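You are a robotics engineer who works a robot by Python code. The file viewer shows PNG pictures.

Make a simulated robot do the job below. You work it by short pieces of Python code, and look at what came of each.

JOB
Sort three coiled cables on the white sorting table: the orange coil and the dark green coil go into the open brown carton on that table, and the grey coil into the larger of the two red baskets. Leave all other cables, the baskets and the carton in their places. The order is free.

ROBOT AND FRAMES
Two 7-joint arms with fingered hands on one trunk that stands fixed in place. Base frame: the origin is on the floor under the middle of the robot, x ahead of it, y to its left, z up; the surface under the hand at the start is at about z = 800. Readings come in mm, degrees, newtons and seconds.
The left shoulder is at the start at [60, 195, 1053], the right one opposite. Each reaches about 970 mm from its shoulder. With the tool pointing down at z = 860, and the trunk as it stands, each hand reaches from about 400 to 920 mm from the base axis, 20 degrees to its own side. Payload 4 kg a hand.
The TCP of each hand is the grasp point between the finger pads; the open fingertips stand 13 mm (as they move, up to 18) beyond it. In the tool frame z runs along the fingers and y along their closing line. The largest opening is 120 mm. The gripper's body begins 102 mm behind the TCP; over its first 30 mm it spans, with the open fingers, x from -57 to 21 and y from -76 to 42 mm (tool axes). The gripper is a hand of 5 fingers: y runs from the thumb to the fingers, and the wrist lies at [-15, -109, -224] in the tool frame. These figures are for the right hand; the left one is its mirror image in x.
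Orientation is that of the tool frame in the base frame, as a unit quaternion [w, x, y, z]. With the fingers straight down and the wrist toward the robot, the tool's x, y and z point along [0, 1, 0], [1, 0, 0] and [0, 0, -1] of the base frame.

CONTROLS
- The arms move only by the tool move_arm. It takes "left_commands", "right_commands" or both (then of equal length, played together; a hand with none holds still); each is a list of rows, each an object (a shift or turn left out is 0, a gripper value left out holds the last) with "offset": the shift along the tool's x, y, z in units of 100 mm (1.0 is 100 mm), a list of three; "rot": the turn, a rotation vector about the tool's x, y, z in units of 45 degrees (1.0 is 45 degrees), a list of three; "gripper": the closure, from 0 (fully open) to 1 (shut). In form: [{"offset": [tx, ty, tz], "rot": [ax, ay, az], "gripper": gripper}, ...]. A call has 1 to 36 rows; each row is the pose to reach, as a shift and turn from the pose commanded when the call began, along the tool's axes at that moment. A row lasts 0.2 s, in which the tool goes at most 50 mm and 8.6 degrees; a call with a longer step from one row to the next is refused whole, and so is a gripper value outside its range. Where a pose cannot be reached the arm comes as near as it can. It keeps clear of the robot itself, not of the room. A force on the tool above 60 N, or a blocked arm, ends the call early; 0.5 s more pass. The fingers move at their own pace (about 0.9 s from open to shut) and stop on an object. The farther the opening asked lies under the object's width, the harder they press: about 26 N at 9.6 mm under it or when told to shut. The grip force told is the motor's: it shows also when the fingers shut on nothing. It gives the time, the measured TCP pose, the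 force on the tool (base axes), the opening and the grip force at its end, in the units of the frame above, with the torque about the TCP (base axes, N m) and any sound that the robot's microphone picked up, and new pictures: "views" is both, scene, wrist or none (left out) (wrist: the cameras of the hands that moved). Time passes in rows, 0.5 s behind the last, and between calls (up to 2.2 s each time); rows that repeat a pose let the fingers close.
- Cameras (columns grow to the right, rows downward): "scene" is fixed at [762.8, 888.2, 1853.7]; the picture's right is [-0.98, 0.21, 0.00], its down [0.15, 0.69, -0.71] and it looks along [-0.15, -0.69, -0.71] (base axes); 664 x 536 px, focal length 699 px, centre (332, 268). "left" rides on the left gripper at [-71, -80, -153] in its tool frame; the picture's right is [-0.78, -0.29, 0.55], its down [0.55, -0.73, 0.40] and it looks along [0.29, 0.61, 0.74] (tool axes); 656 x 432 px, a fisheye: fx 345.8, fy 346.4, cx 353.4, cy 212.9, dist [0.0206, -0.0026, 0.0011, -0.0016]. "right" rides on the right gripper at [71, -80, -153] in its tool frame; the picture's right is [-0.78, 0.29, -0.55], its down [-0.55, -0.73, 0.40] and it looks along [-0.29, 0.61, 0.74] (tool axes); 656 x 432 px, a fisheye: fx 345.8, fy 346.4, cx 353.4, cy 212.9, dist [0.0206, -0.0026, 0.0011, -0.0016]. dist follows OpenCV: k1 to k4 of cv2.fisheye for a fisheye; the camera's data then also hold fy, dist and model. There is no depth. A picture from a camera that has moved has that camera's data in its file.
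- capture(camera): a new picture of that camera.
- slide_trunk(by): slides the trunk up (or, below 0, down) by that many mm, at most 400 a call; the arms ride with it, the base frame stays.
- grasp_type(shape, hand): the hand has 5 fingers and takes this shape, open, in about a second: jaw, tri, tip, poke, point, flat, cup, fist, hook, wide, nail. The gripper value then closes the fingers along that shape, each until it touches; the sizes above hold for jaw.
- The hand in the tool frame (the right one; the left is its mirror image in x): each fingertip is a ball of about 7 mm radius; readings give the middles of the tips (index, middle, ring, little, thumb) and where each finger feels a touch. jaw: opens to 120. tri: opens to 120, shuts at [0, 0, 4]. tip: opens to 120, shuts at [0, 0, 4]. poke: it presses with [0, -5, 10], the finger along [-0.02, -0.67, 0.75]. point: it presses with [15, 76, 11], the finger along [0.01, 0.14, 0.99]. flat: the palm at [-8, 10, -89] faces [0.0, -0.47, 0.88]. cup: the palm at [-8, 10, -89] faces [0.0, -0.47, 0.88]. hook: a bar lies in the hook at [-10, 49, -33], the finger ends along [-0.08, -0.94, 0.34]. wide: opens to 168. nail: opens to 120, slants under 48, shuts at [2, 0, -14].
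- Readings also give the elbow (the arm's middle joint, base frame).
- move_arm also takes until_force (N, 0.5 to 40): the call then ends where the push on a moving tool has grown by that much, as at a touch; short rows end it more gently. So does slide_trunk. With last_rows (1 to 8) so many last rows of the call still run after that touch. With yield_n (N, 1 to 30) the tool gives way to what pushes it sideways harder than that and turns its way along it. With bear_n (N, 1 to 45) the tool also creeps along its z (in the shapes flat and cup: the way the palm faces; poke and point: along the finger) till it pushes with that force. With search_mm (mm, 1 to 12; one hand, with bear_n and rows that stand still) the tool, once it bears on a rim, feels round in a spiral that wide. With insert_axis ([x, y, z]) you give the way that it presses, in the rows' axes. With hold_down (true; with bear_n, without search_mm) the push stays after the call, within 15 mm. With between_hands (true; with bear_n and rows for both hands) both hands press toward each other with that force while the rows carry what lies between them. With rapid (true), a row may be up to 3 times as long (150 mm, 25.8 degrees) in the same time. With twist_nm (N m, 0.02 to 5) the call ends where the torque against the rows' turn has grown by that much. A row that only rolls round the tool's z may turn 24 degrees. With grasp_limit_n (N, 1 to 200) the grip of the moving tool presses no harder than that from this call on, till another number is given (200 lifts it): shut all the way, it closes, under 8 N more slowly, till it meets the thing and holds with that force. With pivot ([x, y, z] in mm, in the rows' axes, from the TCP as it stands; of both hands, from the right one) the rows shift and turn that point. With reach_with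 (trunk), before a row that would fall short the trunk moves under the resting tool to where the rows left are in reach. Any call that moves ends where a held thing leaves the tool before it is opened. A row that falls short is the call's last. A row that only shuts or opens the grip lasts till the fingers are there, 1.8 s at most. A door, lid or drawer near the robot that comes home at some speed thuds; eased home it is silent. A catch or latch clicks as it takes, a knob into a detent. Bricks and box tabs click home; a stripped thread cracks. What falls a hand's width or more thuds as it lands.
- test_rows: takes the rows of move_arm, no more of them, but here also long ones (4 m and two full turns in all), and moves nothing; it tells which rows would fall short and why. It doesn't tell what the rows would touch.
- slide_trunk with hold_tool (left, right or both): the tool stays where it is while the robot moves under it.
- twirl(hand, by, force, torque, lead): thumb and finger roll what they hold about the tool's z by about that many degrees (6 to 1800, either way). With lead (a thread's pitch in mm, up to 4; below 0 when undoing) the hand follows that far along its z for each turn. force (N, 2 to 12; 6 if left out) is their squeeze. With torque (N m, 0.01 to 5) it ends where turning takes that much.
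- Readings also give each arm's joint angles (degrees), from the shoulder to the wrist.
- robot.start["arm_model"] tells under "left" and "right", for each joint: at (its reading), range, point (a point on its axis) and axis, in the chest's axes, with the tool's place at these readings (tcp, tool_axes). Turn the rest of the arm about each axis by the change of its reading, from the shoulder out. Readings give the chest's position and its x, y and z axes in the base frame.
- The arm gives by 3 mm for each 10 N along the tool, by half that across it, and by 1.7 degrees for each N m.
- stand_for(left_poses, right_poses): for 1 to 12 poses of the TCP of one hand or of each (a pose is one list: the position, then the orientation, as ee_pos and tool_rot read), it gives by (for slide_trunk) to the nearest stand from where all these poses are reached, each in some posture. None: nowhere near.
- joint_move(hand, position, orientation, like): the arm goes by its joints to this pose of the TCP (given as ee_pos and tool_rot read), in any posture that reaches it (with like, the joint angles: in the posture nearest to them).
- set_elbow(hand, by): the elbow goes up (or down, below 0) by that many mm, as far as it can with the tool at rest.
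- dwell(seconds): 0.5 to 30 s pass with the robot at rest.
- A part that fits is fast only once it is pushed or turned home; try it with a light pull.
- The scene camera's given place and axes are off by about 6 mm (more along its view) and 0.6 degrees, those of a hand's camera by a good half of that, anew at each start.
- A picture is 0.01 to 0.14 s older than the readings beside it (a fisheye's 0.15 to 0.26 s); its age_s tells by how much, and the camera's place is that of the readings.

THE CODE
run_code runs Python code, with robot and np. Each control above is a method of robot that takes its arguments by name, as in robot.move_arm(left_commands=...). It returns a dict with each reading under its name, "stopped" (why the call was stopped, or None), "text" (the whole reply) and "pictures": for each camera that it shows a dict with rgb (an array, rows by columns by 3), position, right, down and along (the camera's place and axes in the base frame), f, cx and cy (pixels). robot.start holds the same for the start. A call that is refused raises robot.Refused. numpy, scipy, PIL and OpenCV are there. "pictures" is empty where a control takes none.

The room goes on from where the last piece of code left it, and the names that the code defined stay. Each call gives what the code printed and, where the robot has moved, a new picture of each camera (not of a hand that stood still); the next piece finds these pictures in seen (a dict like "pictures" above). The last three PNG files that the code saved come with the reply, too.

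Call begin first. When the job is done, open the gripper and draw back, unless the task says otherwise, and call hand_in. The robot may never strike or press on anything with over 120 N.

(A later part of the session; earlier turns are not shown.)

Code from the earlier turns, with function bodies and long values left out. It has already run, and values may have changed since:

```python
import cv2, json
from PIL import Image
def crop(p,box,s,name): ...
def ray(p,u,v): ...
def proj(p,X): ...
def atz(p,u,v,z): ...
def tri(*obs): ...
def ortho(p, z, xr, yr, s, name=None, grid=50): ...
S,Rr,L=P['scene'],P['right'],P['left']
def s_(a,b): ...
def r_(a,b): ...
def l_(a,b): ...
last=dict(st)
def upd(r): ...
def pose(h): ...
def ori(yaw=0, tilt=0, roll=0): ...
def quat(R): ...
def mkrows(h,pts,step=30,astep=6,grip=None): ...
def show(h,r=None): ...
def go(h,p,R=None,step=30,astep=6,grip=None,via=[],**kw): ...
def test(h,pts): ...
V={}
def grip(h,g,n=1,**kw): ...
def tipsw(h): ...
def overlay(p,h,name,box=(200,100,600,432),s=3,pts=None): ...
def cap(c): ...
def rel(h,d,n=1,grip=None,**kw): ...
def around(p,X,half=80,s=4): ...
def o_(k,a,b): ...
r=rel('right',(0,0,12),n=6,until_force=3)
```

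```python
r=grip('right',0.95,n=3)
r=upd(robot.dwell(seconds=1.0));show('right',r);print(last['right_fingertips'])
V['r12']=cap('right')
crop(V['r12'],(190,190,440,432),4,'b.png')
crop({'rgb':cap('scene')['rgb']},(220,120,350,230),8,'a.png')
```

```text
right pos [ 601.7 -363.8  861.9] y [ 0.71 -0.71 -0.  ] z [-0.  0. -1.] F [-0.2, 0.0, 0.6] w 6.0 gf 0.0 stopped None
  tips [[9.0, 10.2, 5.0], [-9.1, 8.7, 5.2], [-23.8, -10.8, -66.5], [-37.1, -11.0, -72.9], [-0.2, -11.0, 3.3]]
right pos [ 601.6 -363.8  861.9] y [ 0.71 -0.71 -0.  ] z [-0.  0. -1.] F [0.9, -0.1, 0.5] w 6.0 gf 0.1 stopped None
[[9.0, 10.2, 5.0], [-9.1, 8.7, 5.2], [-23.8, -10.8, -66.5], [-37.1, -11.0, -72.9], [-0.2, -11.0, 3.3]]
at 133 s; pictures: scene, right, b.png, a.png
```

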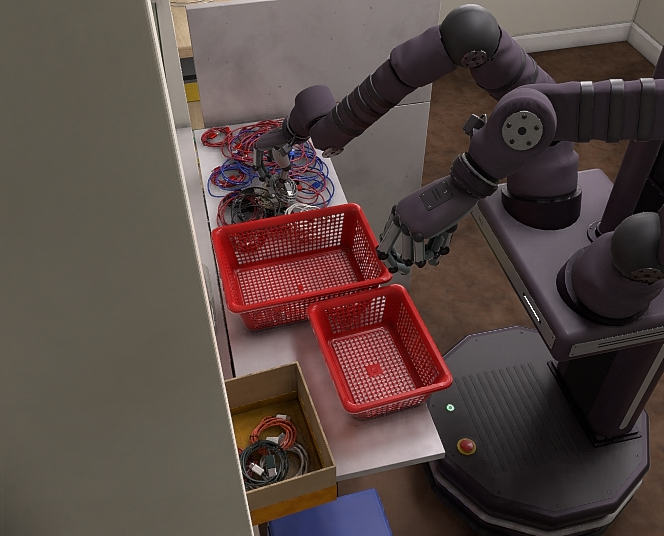

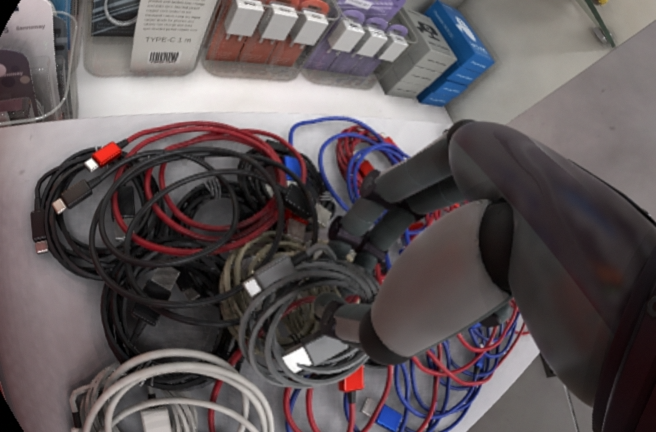

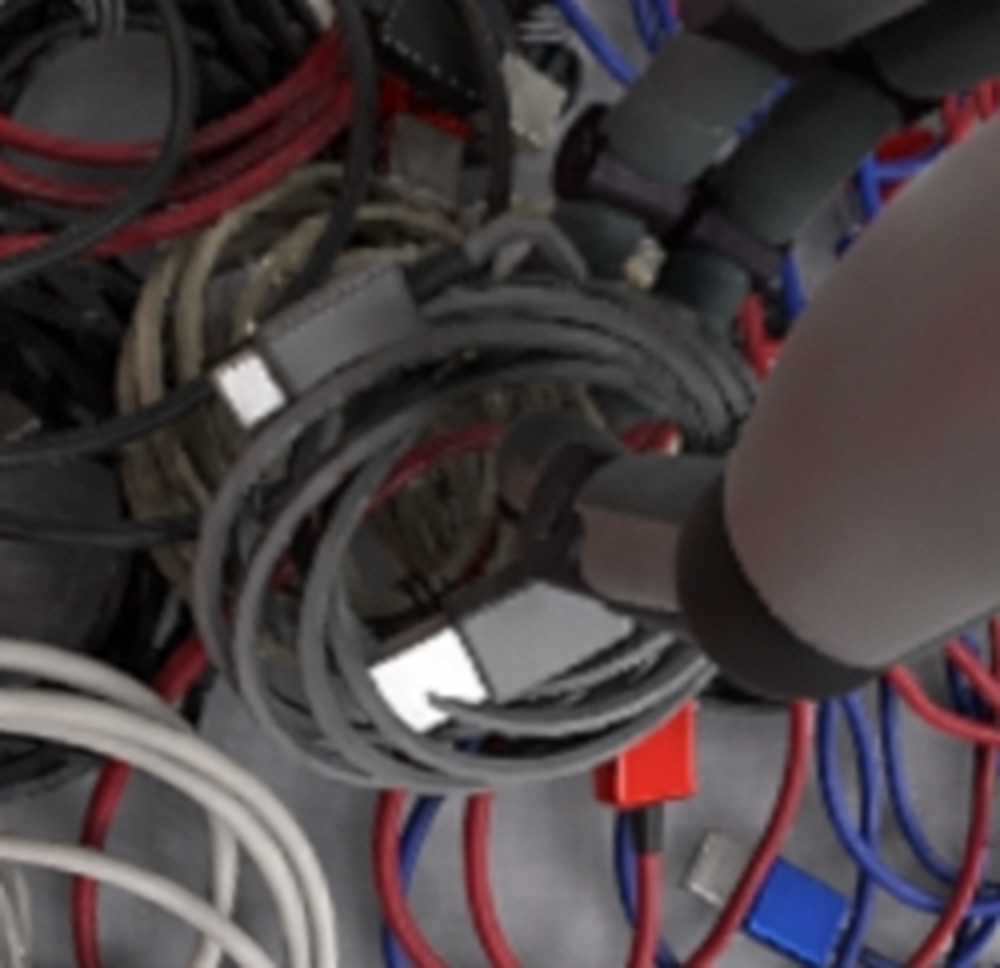

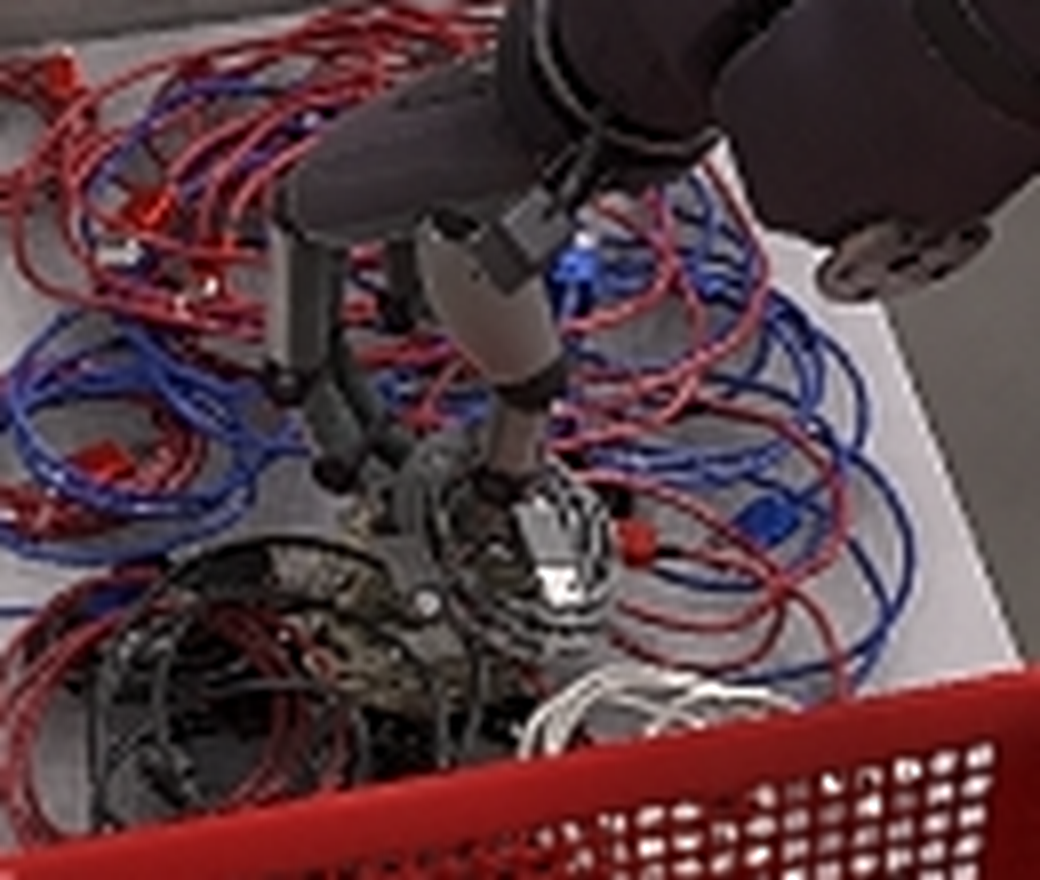

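```python
r=rel('right',(0,0,10),n=5,until_force=3)
a=cap('right')
r=grip('right',1.0,n=5)
r=upd(robot.dwell(seconds=1.0));show('right',r);print(last['right_fingertips'])
V['r13']=cap('right')
crop(a,(190,190,440,432),4,'c.png')
crop(V['r13'],(190,190,440,432),4,'b.png')
crop({'rgb':cap('scene')['rgb']},(220,120,350,230),8,'a.png')
```

```text
right pos [ 603.6 -363.   871.8] y [ 0.71 -0.71 -0.  ] z [-0.  0. -1.] F [0.0, -0.2, -0.1] w 5.8 gf 0.1 stopped None
right pos [ 603.6 -363.   871.7] y [ 0.71 -0.71 -0.  ] z [-0.  0. -1.] F [-1.3, -0.1, 0.0] w 0.2 gf 14.1 stopped None
  tips [[7.9, 3.6, 4.7], [-8.9, 2.6, 3.1], [-24.2, -6.7, -76.8], [-38.3, -5.8, -83.0], [0.4, -1.9, 2.5]]
right pos [ 603.6 -363.   871.7] y [ 0.71 -0.71 -0.  ] z [-0.  0. -1.] F [0.4, 0.4, -0.4] w 0.2 gf 14.0 stopped None
[[7.9, 3.6, 4.7], [-8.9, 2.6, 3.1], [-24.5, -5.4, -78.0], [-38.1, -7.3, -83.6], [0.4, -1.9, 2.5]]
at 137 s; pictures: scene, right, c.png, b.png, a.png
```

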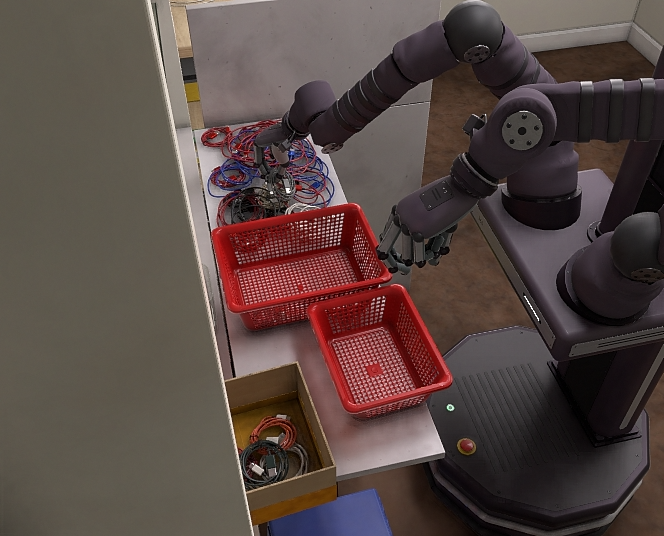

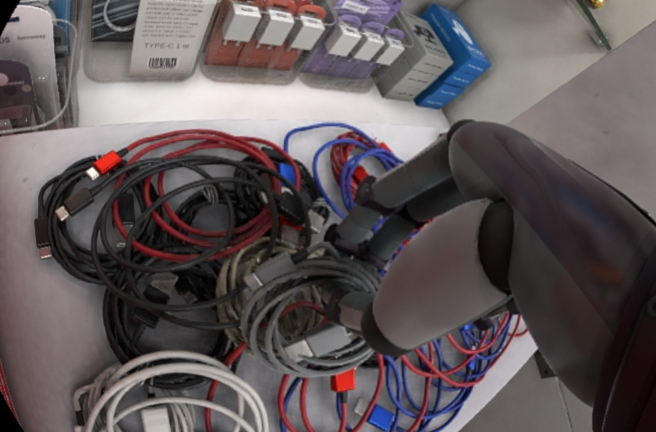

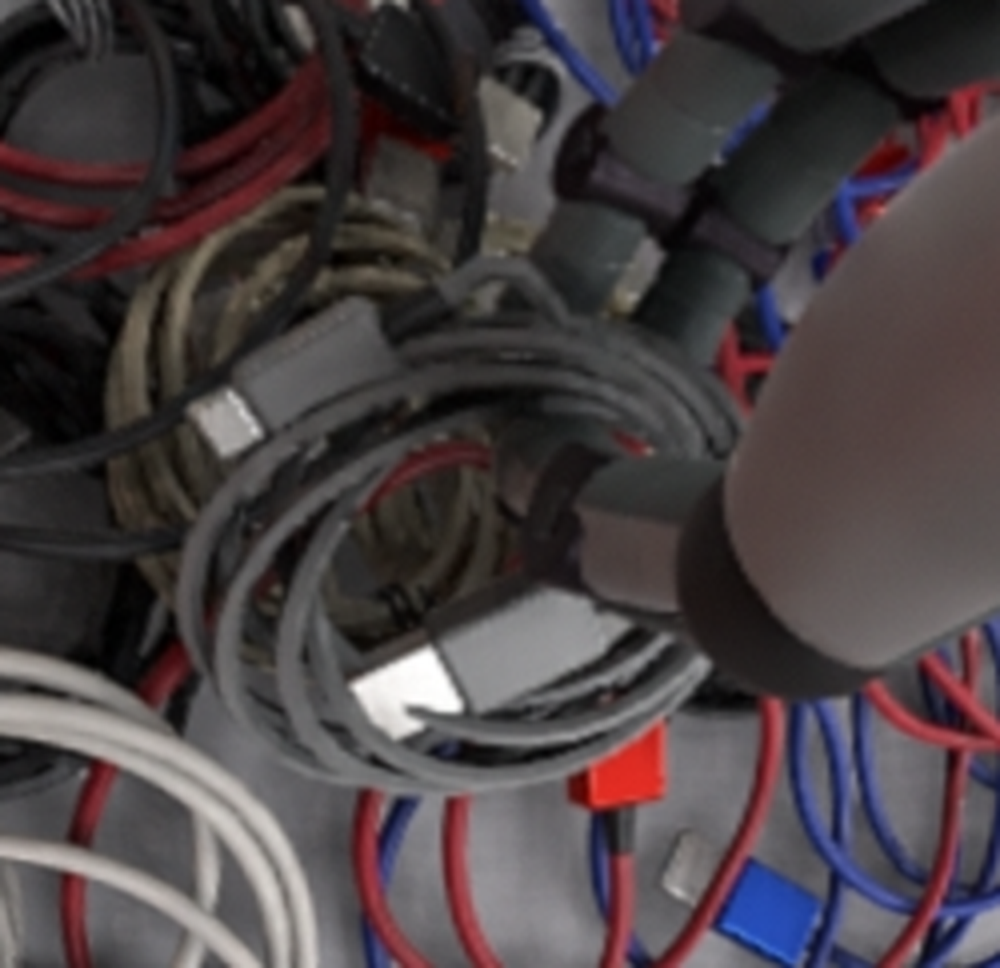

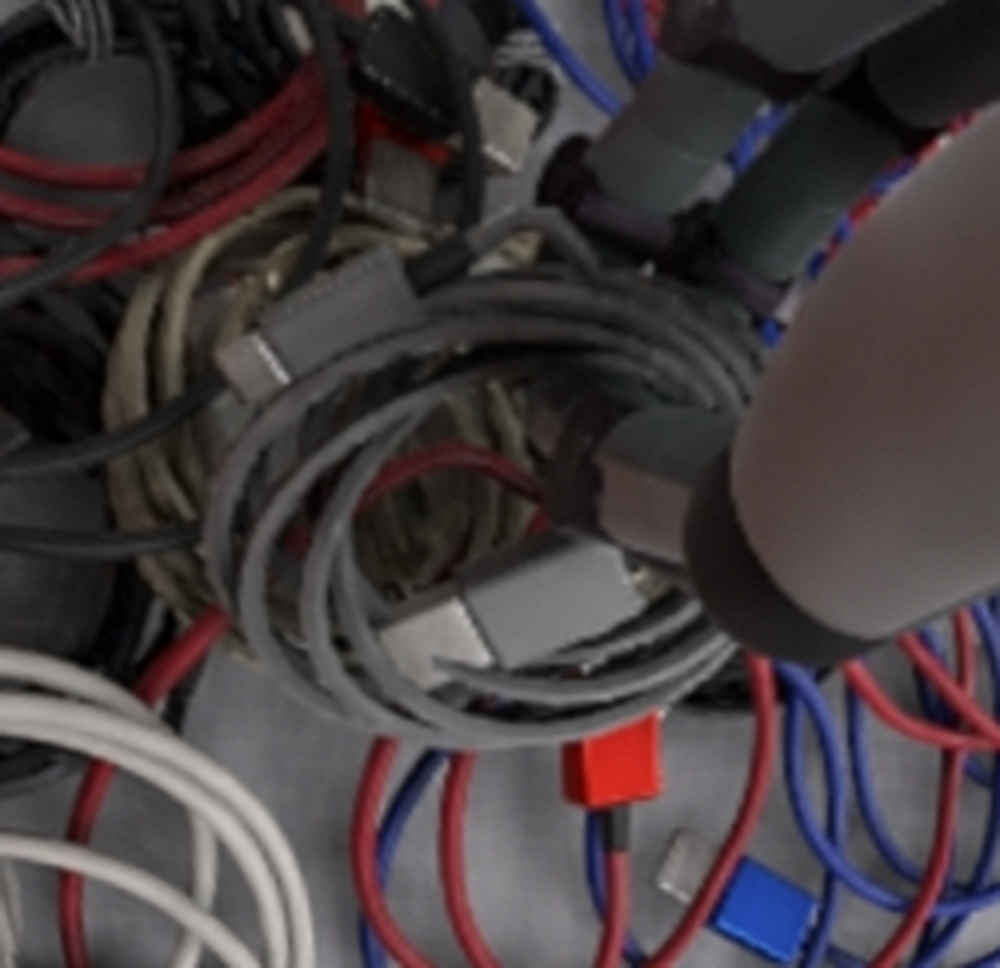

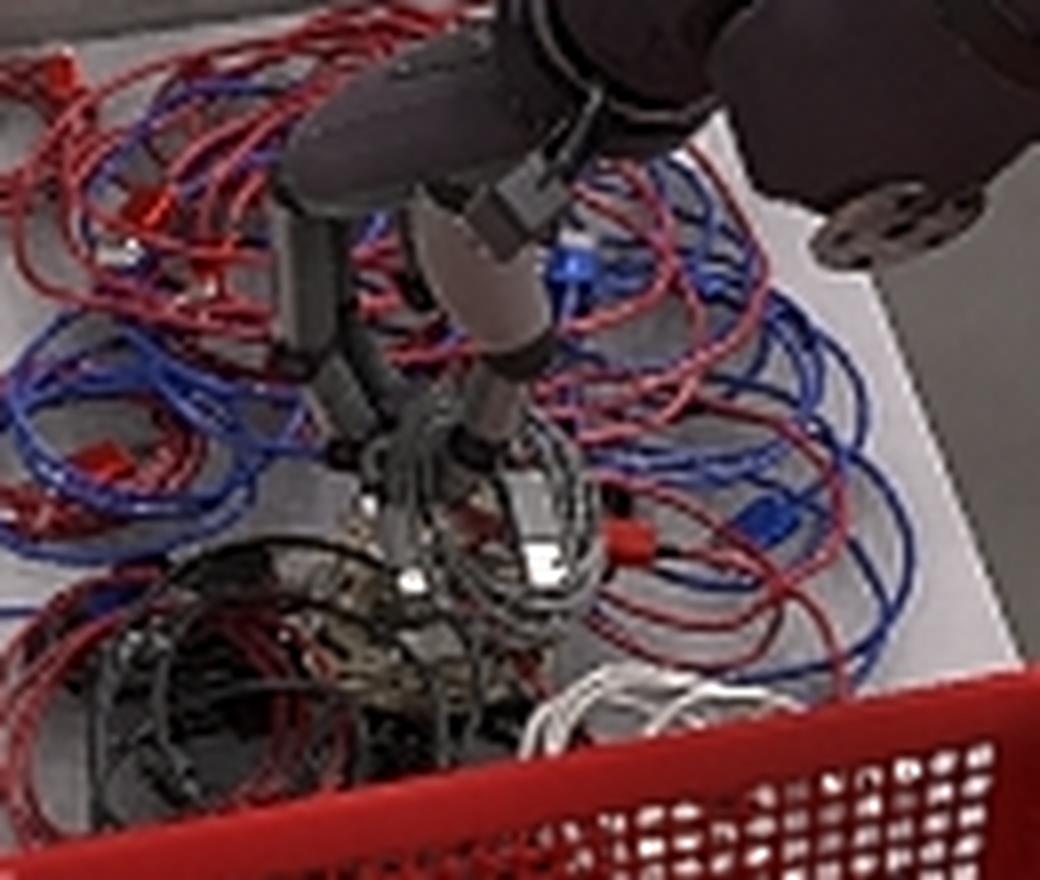

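```python
r=rel('right',(0,0,25),n=8,until_force=3)
a=cap('right');crop(a,(190,190,440,432),3,'c.png')
r=rel('right',(0,0,25),n=8,until_force=3)
r=upd(robot.dwell(seconds=1.0));show('right',r);print(last['right_fingertips'])
V['r14']=cap('right')
crop(V['r14'],(190,190,440,432),4,'b.png')
crop({'rgb':cap('scene')['rgb']},(220,120,350,230),8,'a.png')
```

```text
right pos [ 603.  -364.   897.3] y [ 0.71 -0.71  0.  ] z [ 0.  0. -1.] F [0.1, 0.0, -0.6] w 0.2 gf 14.4 stopped None
right pos [ 603.1 -363.9  922.3] y [ 0.71 -0.71 -0.  ] z [-0.  0. -1.] F [1.0, -0.3, -0.3] w 0.2 gf 14.0 stopped None
right pos [ 603.2 -363.8  922.1] y [ 0.71 -0.71 -0.  ] z [-0.  0. -1.] F [0.4, -0.4, 0.0] w 0.2 gf 14.1 stopped None
[[7.9, 3.6, 4.7], [-8.9, 2.6, 3.1], [-24.5, -5.4, -78.0], [-38.1, -7.3, -83.6], [0.4, -1.9, 2.5]]
at 142 s; pictures: scene, right, c.png, b.png, a.png
```

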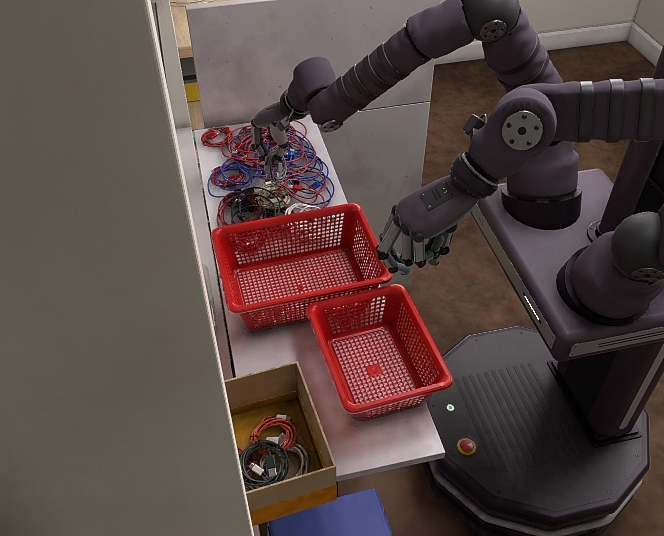

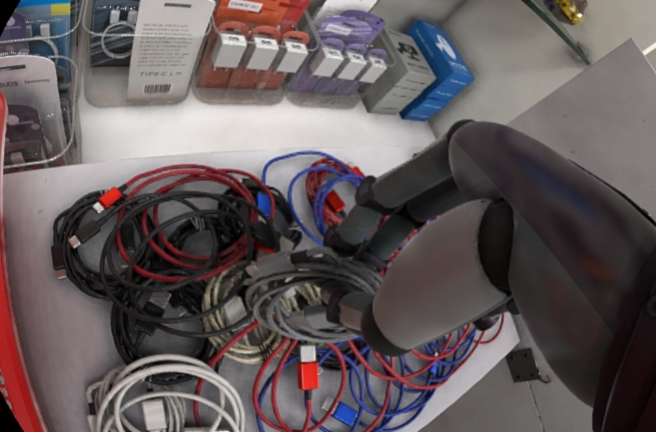

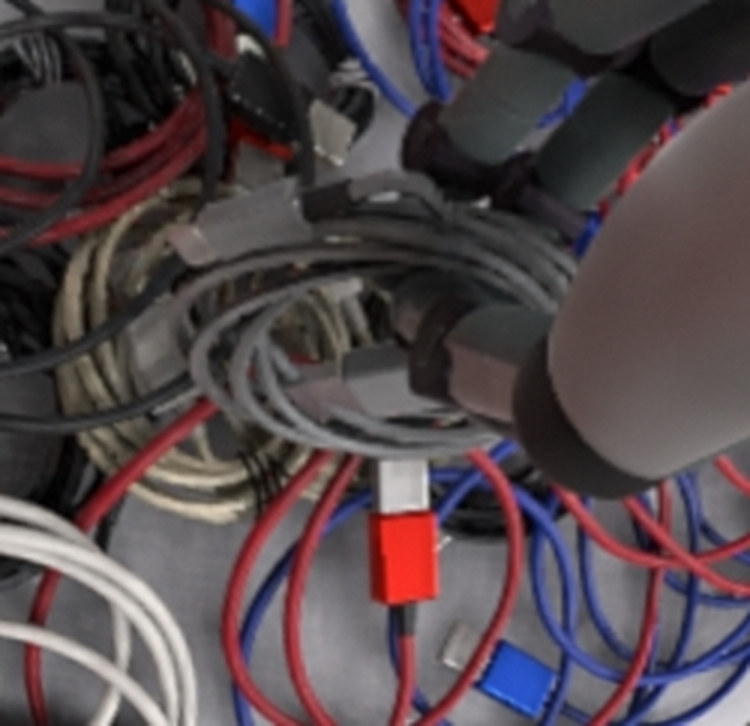

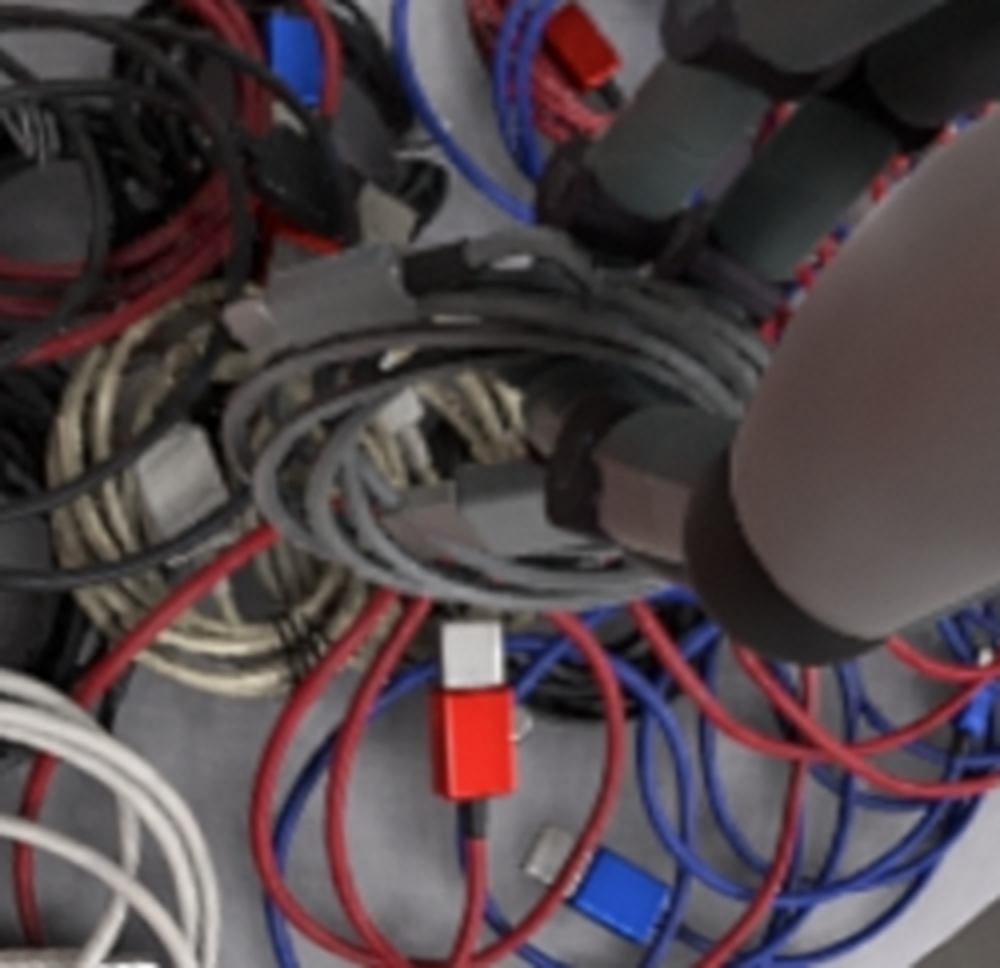

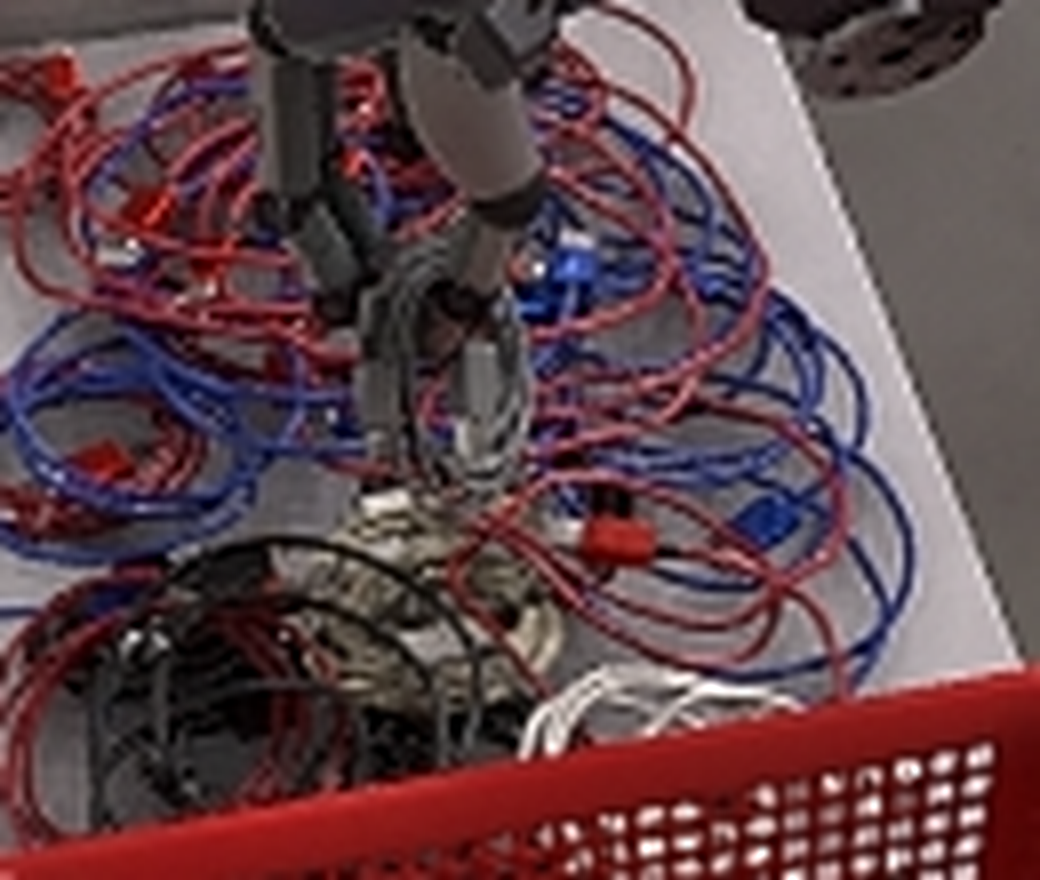

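```python
r=go('right',(603,-364,1005),ori(-45),step=8)
if not r['stopped']:
    r=go('right',(605,-90,1005),ori(-10),step=10,astep=2)
r=upd(robot.dwell(seconds=1.0));show('right',r)
V['r15']=cap('right')
crop({'rgb':cap('scene')['rgb']},(200,120,400,330),5,'a.png')
```

```text
right pos [ 601.7 -365.4 1004.5] y [ 0.71 -0.7   0.  ] z [-0.   -0.01 -1.  ] F [0.1, -0.8, 0.0] w 0.2 gf 14.0 stopped None
right pos [ 608.   -89.2 1006.1] y [ 0.98 -0.18  0.  ] z [ 0.  0. -1.] F [-0.2, -0.4, -0.5] w 0.2 gf 13.7 stopped None
right pos [ 608.   -89.1 1006.1] y [ 0.98 -0.18  0.  ] z [ 0.  0. -1.] F [-0.7, -0.5, 0.6] w 0.2 gf 14.4 stopped None
at 153 s; pictures: scene, right, a.png
```

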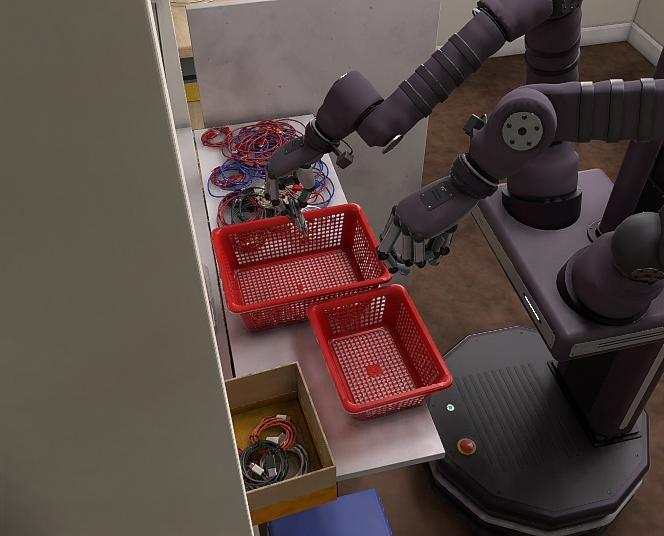

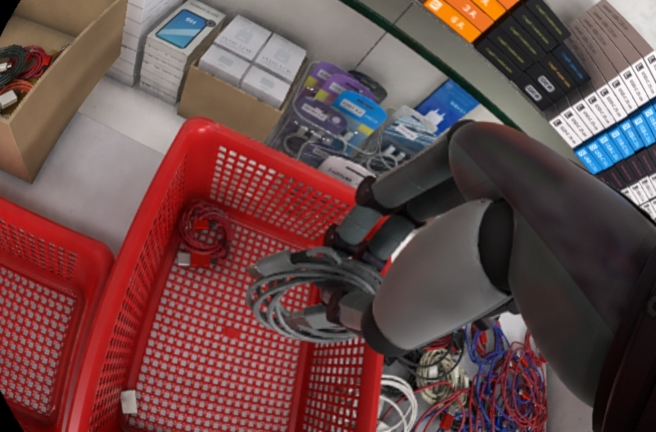

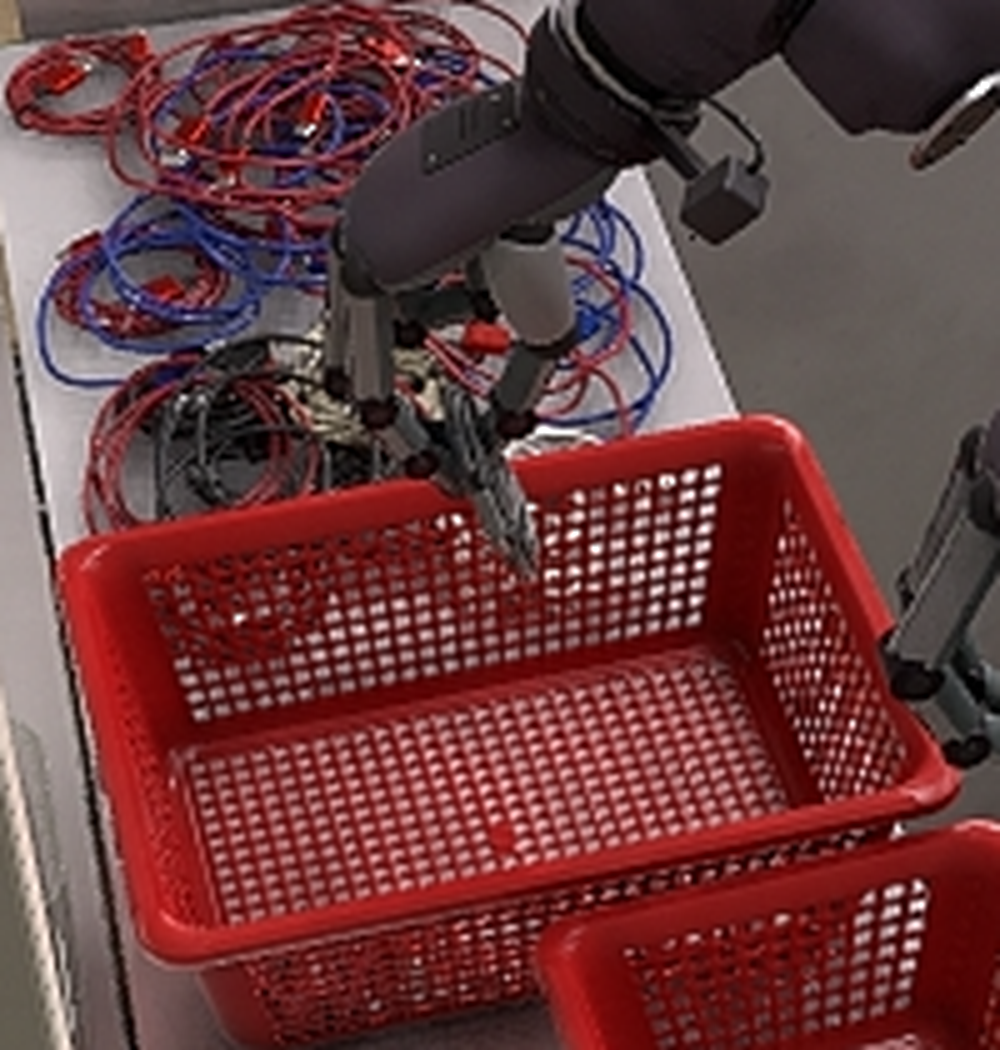

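```python
r=go('right',(600,-83,868),ori(-5),step=10,until_force=3)
if not r['stopped']:
    r=go('right',(627,-85,822),ori(-5),step=3,until_force=2.5,via=[((612,-84,848),ori(-5)),((623,-85,832),ori(-5))])
V['r16']=cap('right')
crop(V['r16'],(150,150,440,432),3,'b.png')
```

```text
right pos [598.6 -83.6 867.9] y [ 1.   -0.09  0.  ] z [ 0. -0. -1.] F [-0.3, 0.1, -0.1] w 0.2 gf 13.7 stopped None
right pos [628.6 -84.1 822.4] y [ 1.   -0.08  0.  ] z [ 0. -0. -1.] F [0.2, 0.0, 0.0] w 0.2 gf 14.4 stopped None
at 163 s; pictures: scene, right, b.png
```

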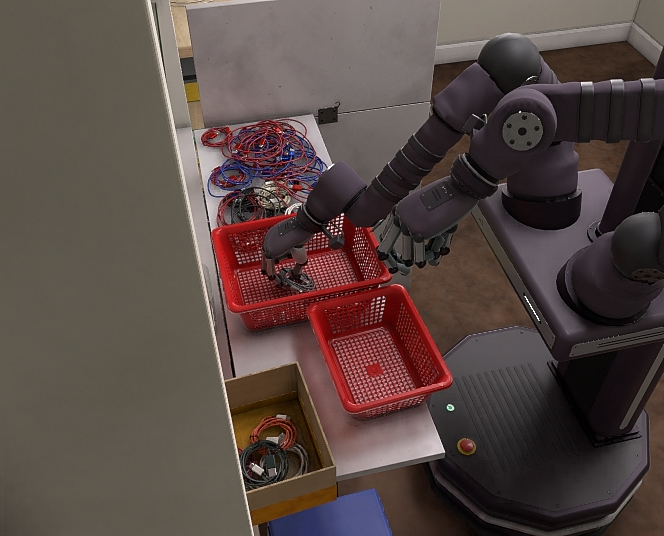

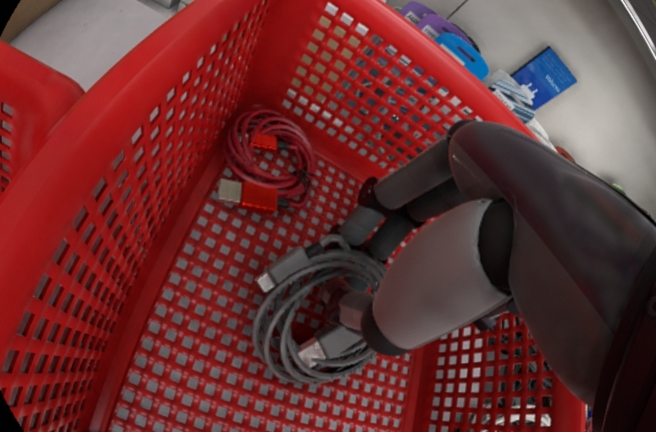

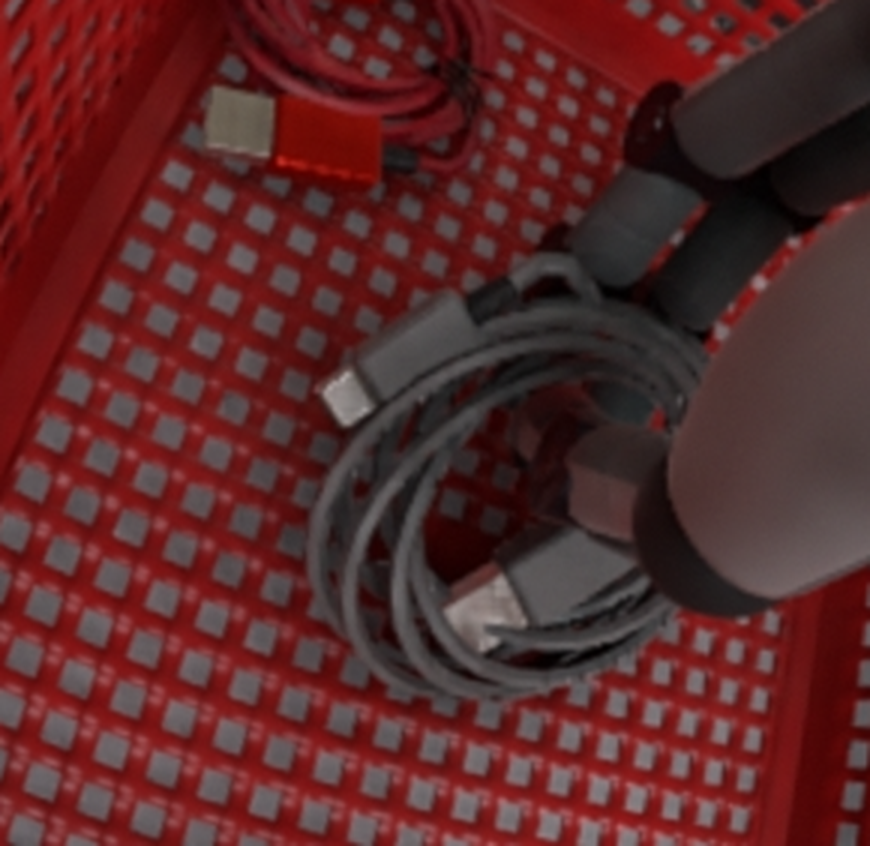

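```python
rows=[{'gripper':g} for g in (0.95,0.9,0.85,0.8,0.76,0.76)]
r=upd(robot.move_arm(right_commands=rows));show('right',r)
a=cap('right');crop(a,(150,150,440,432),2.5,'c.png')
r=rel('right',(0,0,35),n=10,until_force=3)
V['r17']=cap('right')
crop(V['r17'],(150,150,440,432),2.5,'b.png')
```

```text
right pos [628.5 -84.1 822.6] y [ 1.   -0.08  0.  ] z [ 0. -0. -1.] F [-0.3, -0.5, 0.2] w 27.2 gf 0.2 stopped None
right pos [628.2 -84.2 857.7] y [ 1.   -0.08  0.  ] z [ 0. -0. -1.] F [-0.7, -0.5, 0.6] w 27.2 gf 0.0 stopped None
at 168 s; pictures: scene, right, c.png, b.png
```

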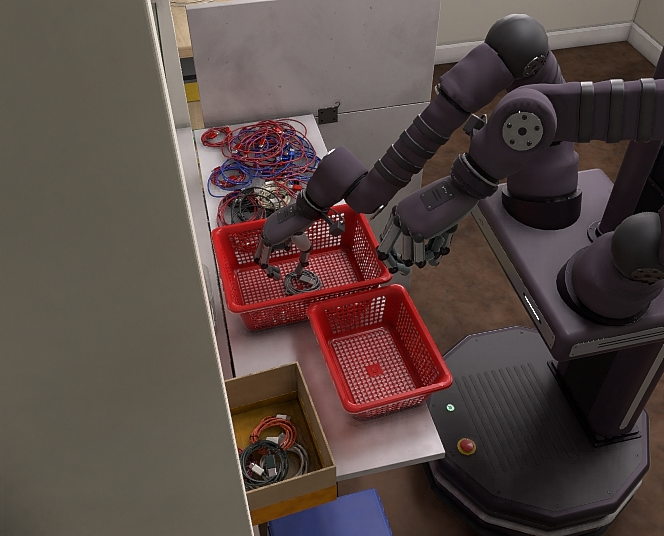

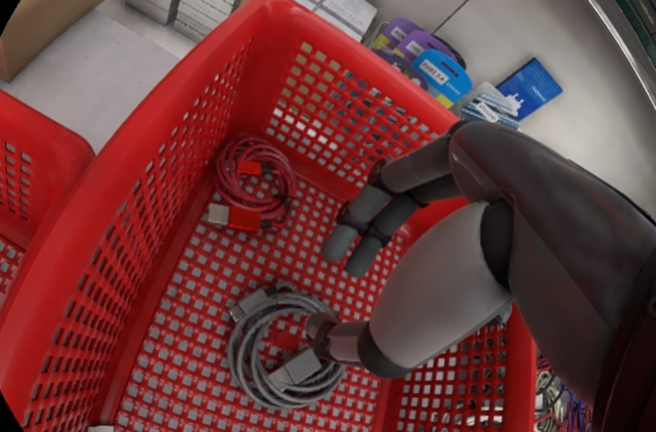

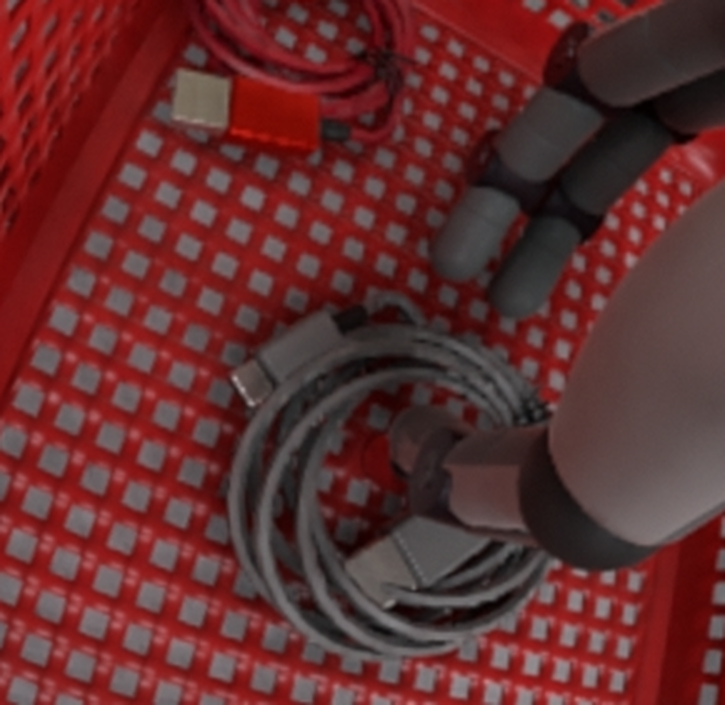

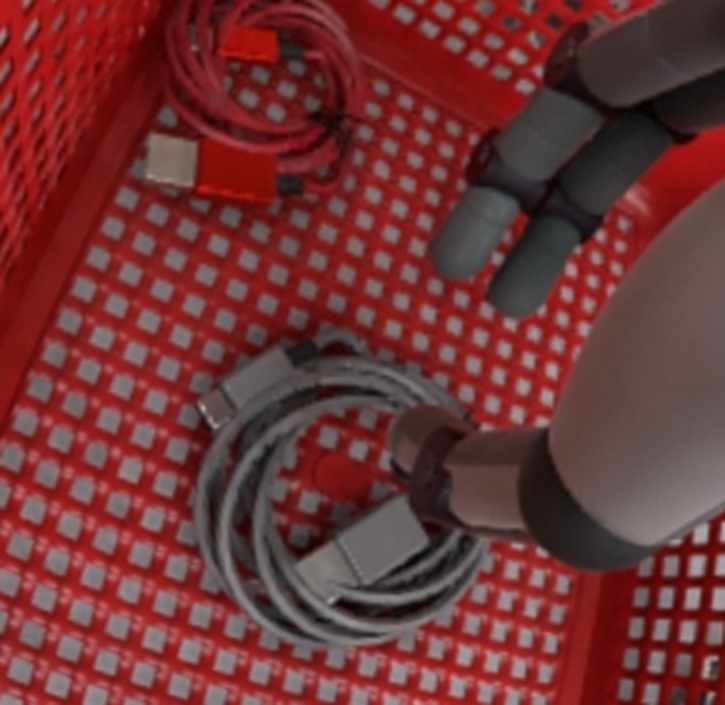

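```python
go('right',(628,-84,990),ori(0),step=15)
go('right',(600,-380,990),ori(0),step=25,grip=0.7)
upd(robot.dwell(seconds=0.5));V['r18']=cap('right')
Image.fromarray(np.hstack([ortho(V[k],835,(470,760),(-470,-210),2.6) for k in ('r1','r18')])).save('a.png')
go('right',(596,-313,1187),ori(0),step=25,grip=0.0)
go('left',(457,174,1199),ori(0),step=20,grip=0.0)
r=upd(robot.dwell(seconds=2));show('left',r);show('right',r)
E=cap('scene')
box=(180,100,470,536)
Image.fromarray(np.hstack([np.array(Image.fromarray(p['rgb']).crop(box).resize((696,1046),Image.LANCZOS)) for p in (S,E)])).save('b.png')
d=np.abs(cv2.GaussianBlur(S['rgb'],(3,3),0).astype(int)-cv2.GaussianBlur(E['rgb'],(3,3),0).astype(int)).max(-1)
Image.fromarray(np.clip(d*3,0,255).astype(np.uint8)).crop(box).resize((696,1046)).save('c.png')
```

```text
right pos [628.7 -84.6 988.5] y [ 1.   -0.01  0.  ] z [ 0.  0. -1.] F [0.3, 0.7, -0.4] w 27.2 gf 0.0 stopped None
right pos [ 599.7 -380.6  990.6] y [ 1. -0.  0.] z [ 0.    0.01 -1.  ] F [0.2, 0.1, 0.3] w 34.0 gf 0.0 stopped None
right pos [ 596.3 -311.1 1187. ] y [ 1. -0. -0.] z [-0. -0. -1.] F [-0.4, -0.2, 0.0] w 119.4 gf 0.2 stopped None
left pos [ 456.9  173.5 1199.1] y [ 1. -0.  0.] z [ 0. -0. -1.] F [0.5, -0.1, 0.3] w 119.6 gf 0.0 stopped None
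left pos [ 456.9  173.7 1198.9] y [ 1. -0.  0.] z [ 0.  0. -1.] F [-0.1, 0.3, -0.9] w 119.6 gf 0.1 stopped None
right pos [ 596.3 -311.3 1186.9] y [ 1. -0. -0.] z [-0. -0. -1.] F [-0.5, -0.6, -0.1] w 119.4 gf 0.1 stopped None
at 180 s; pictures: scene, right, left, a.png, b.png, c.png
```

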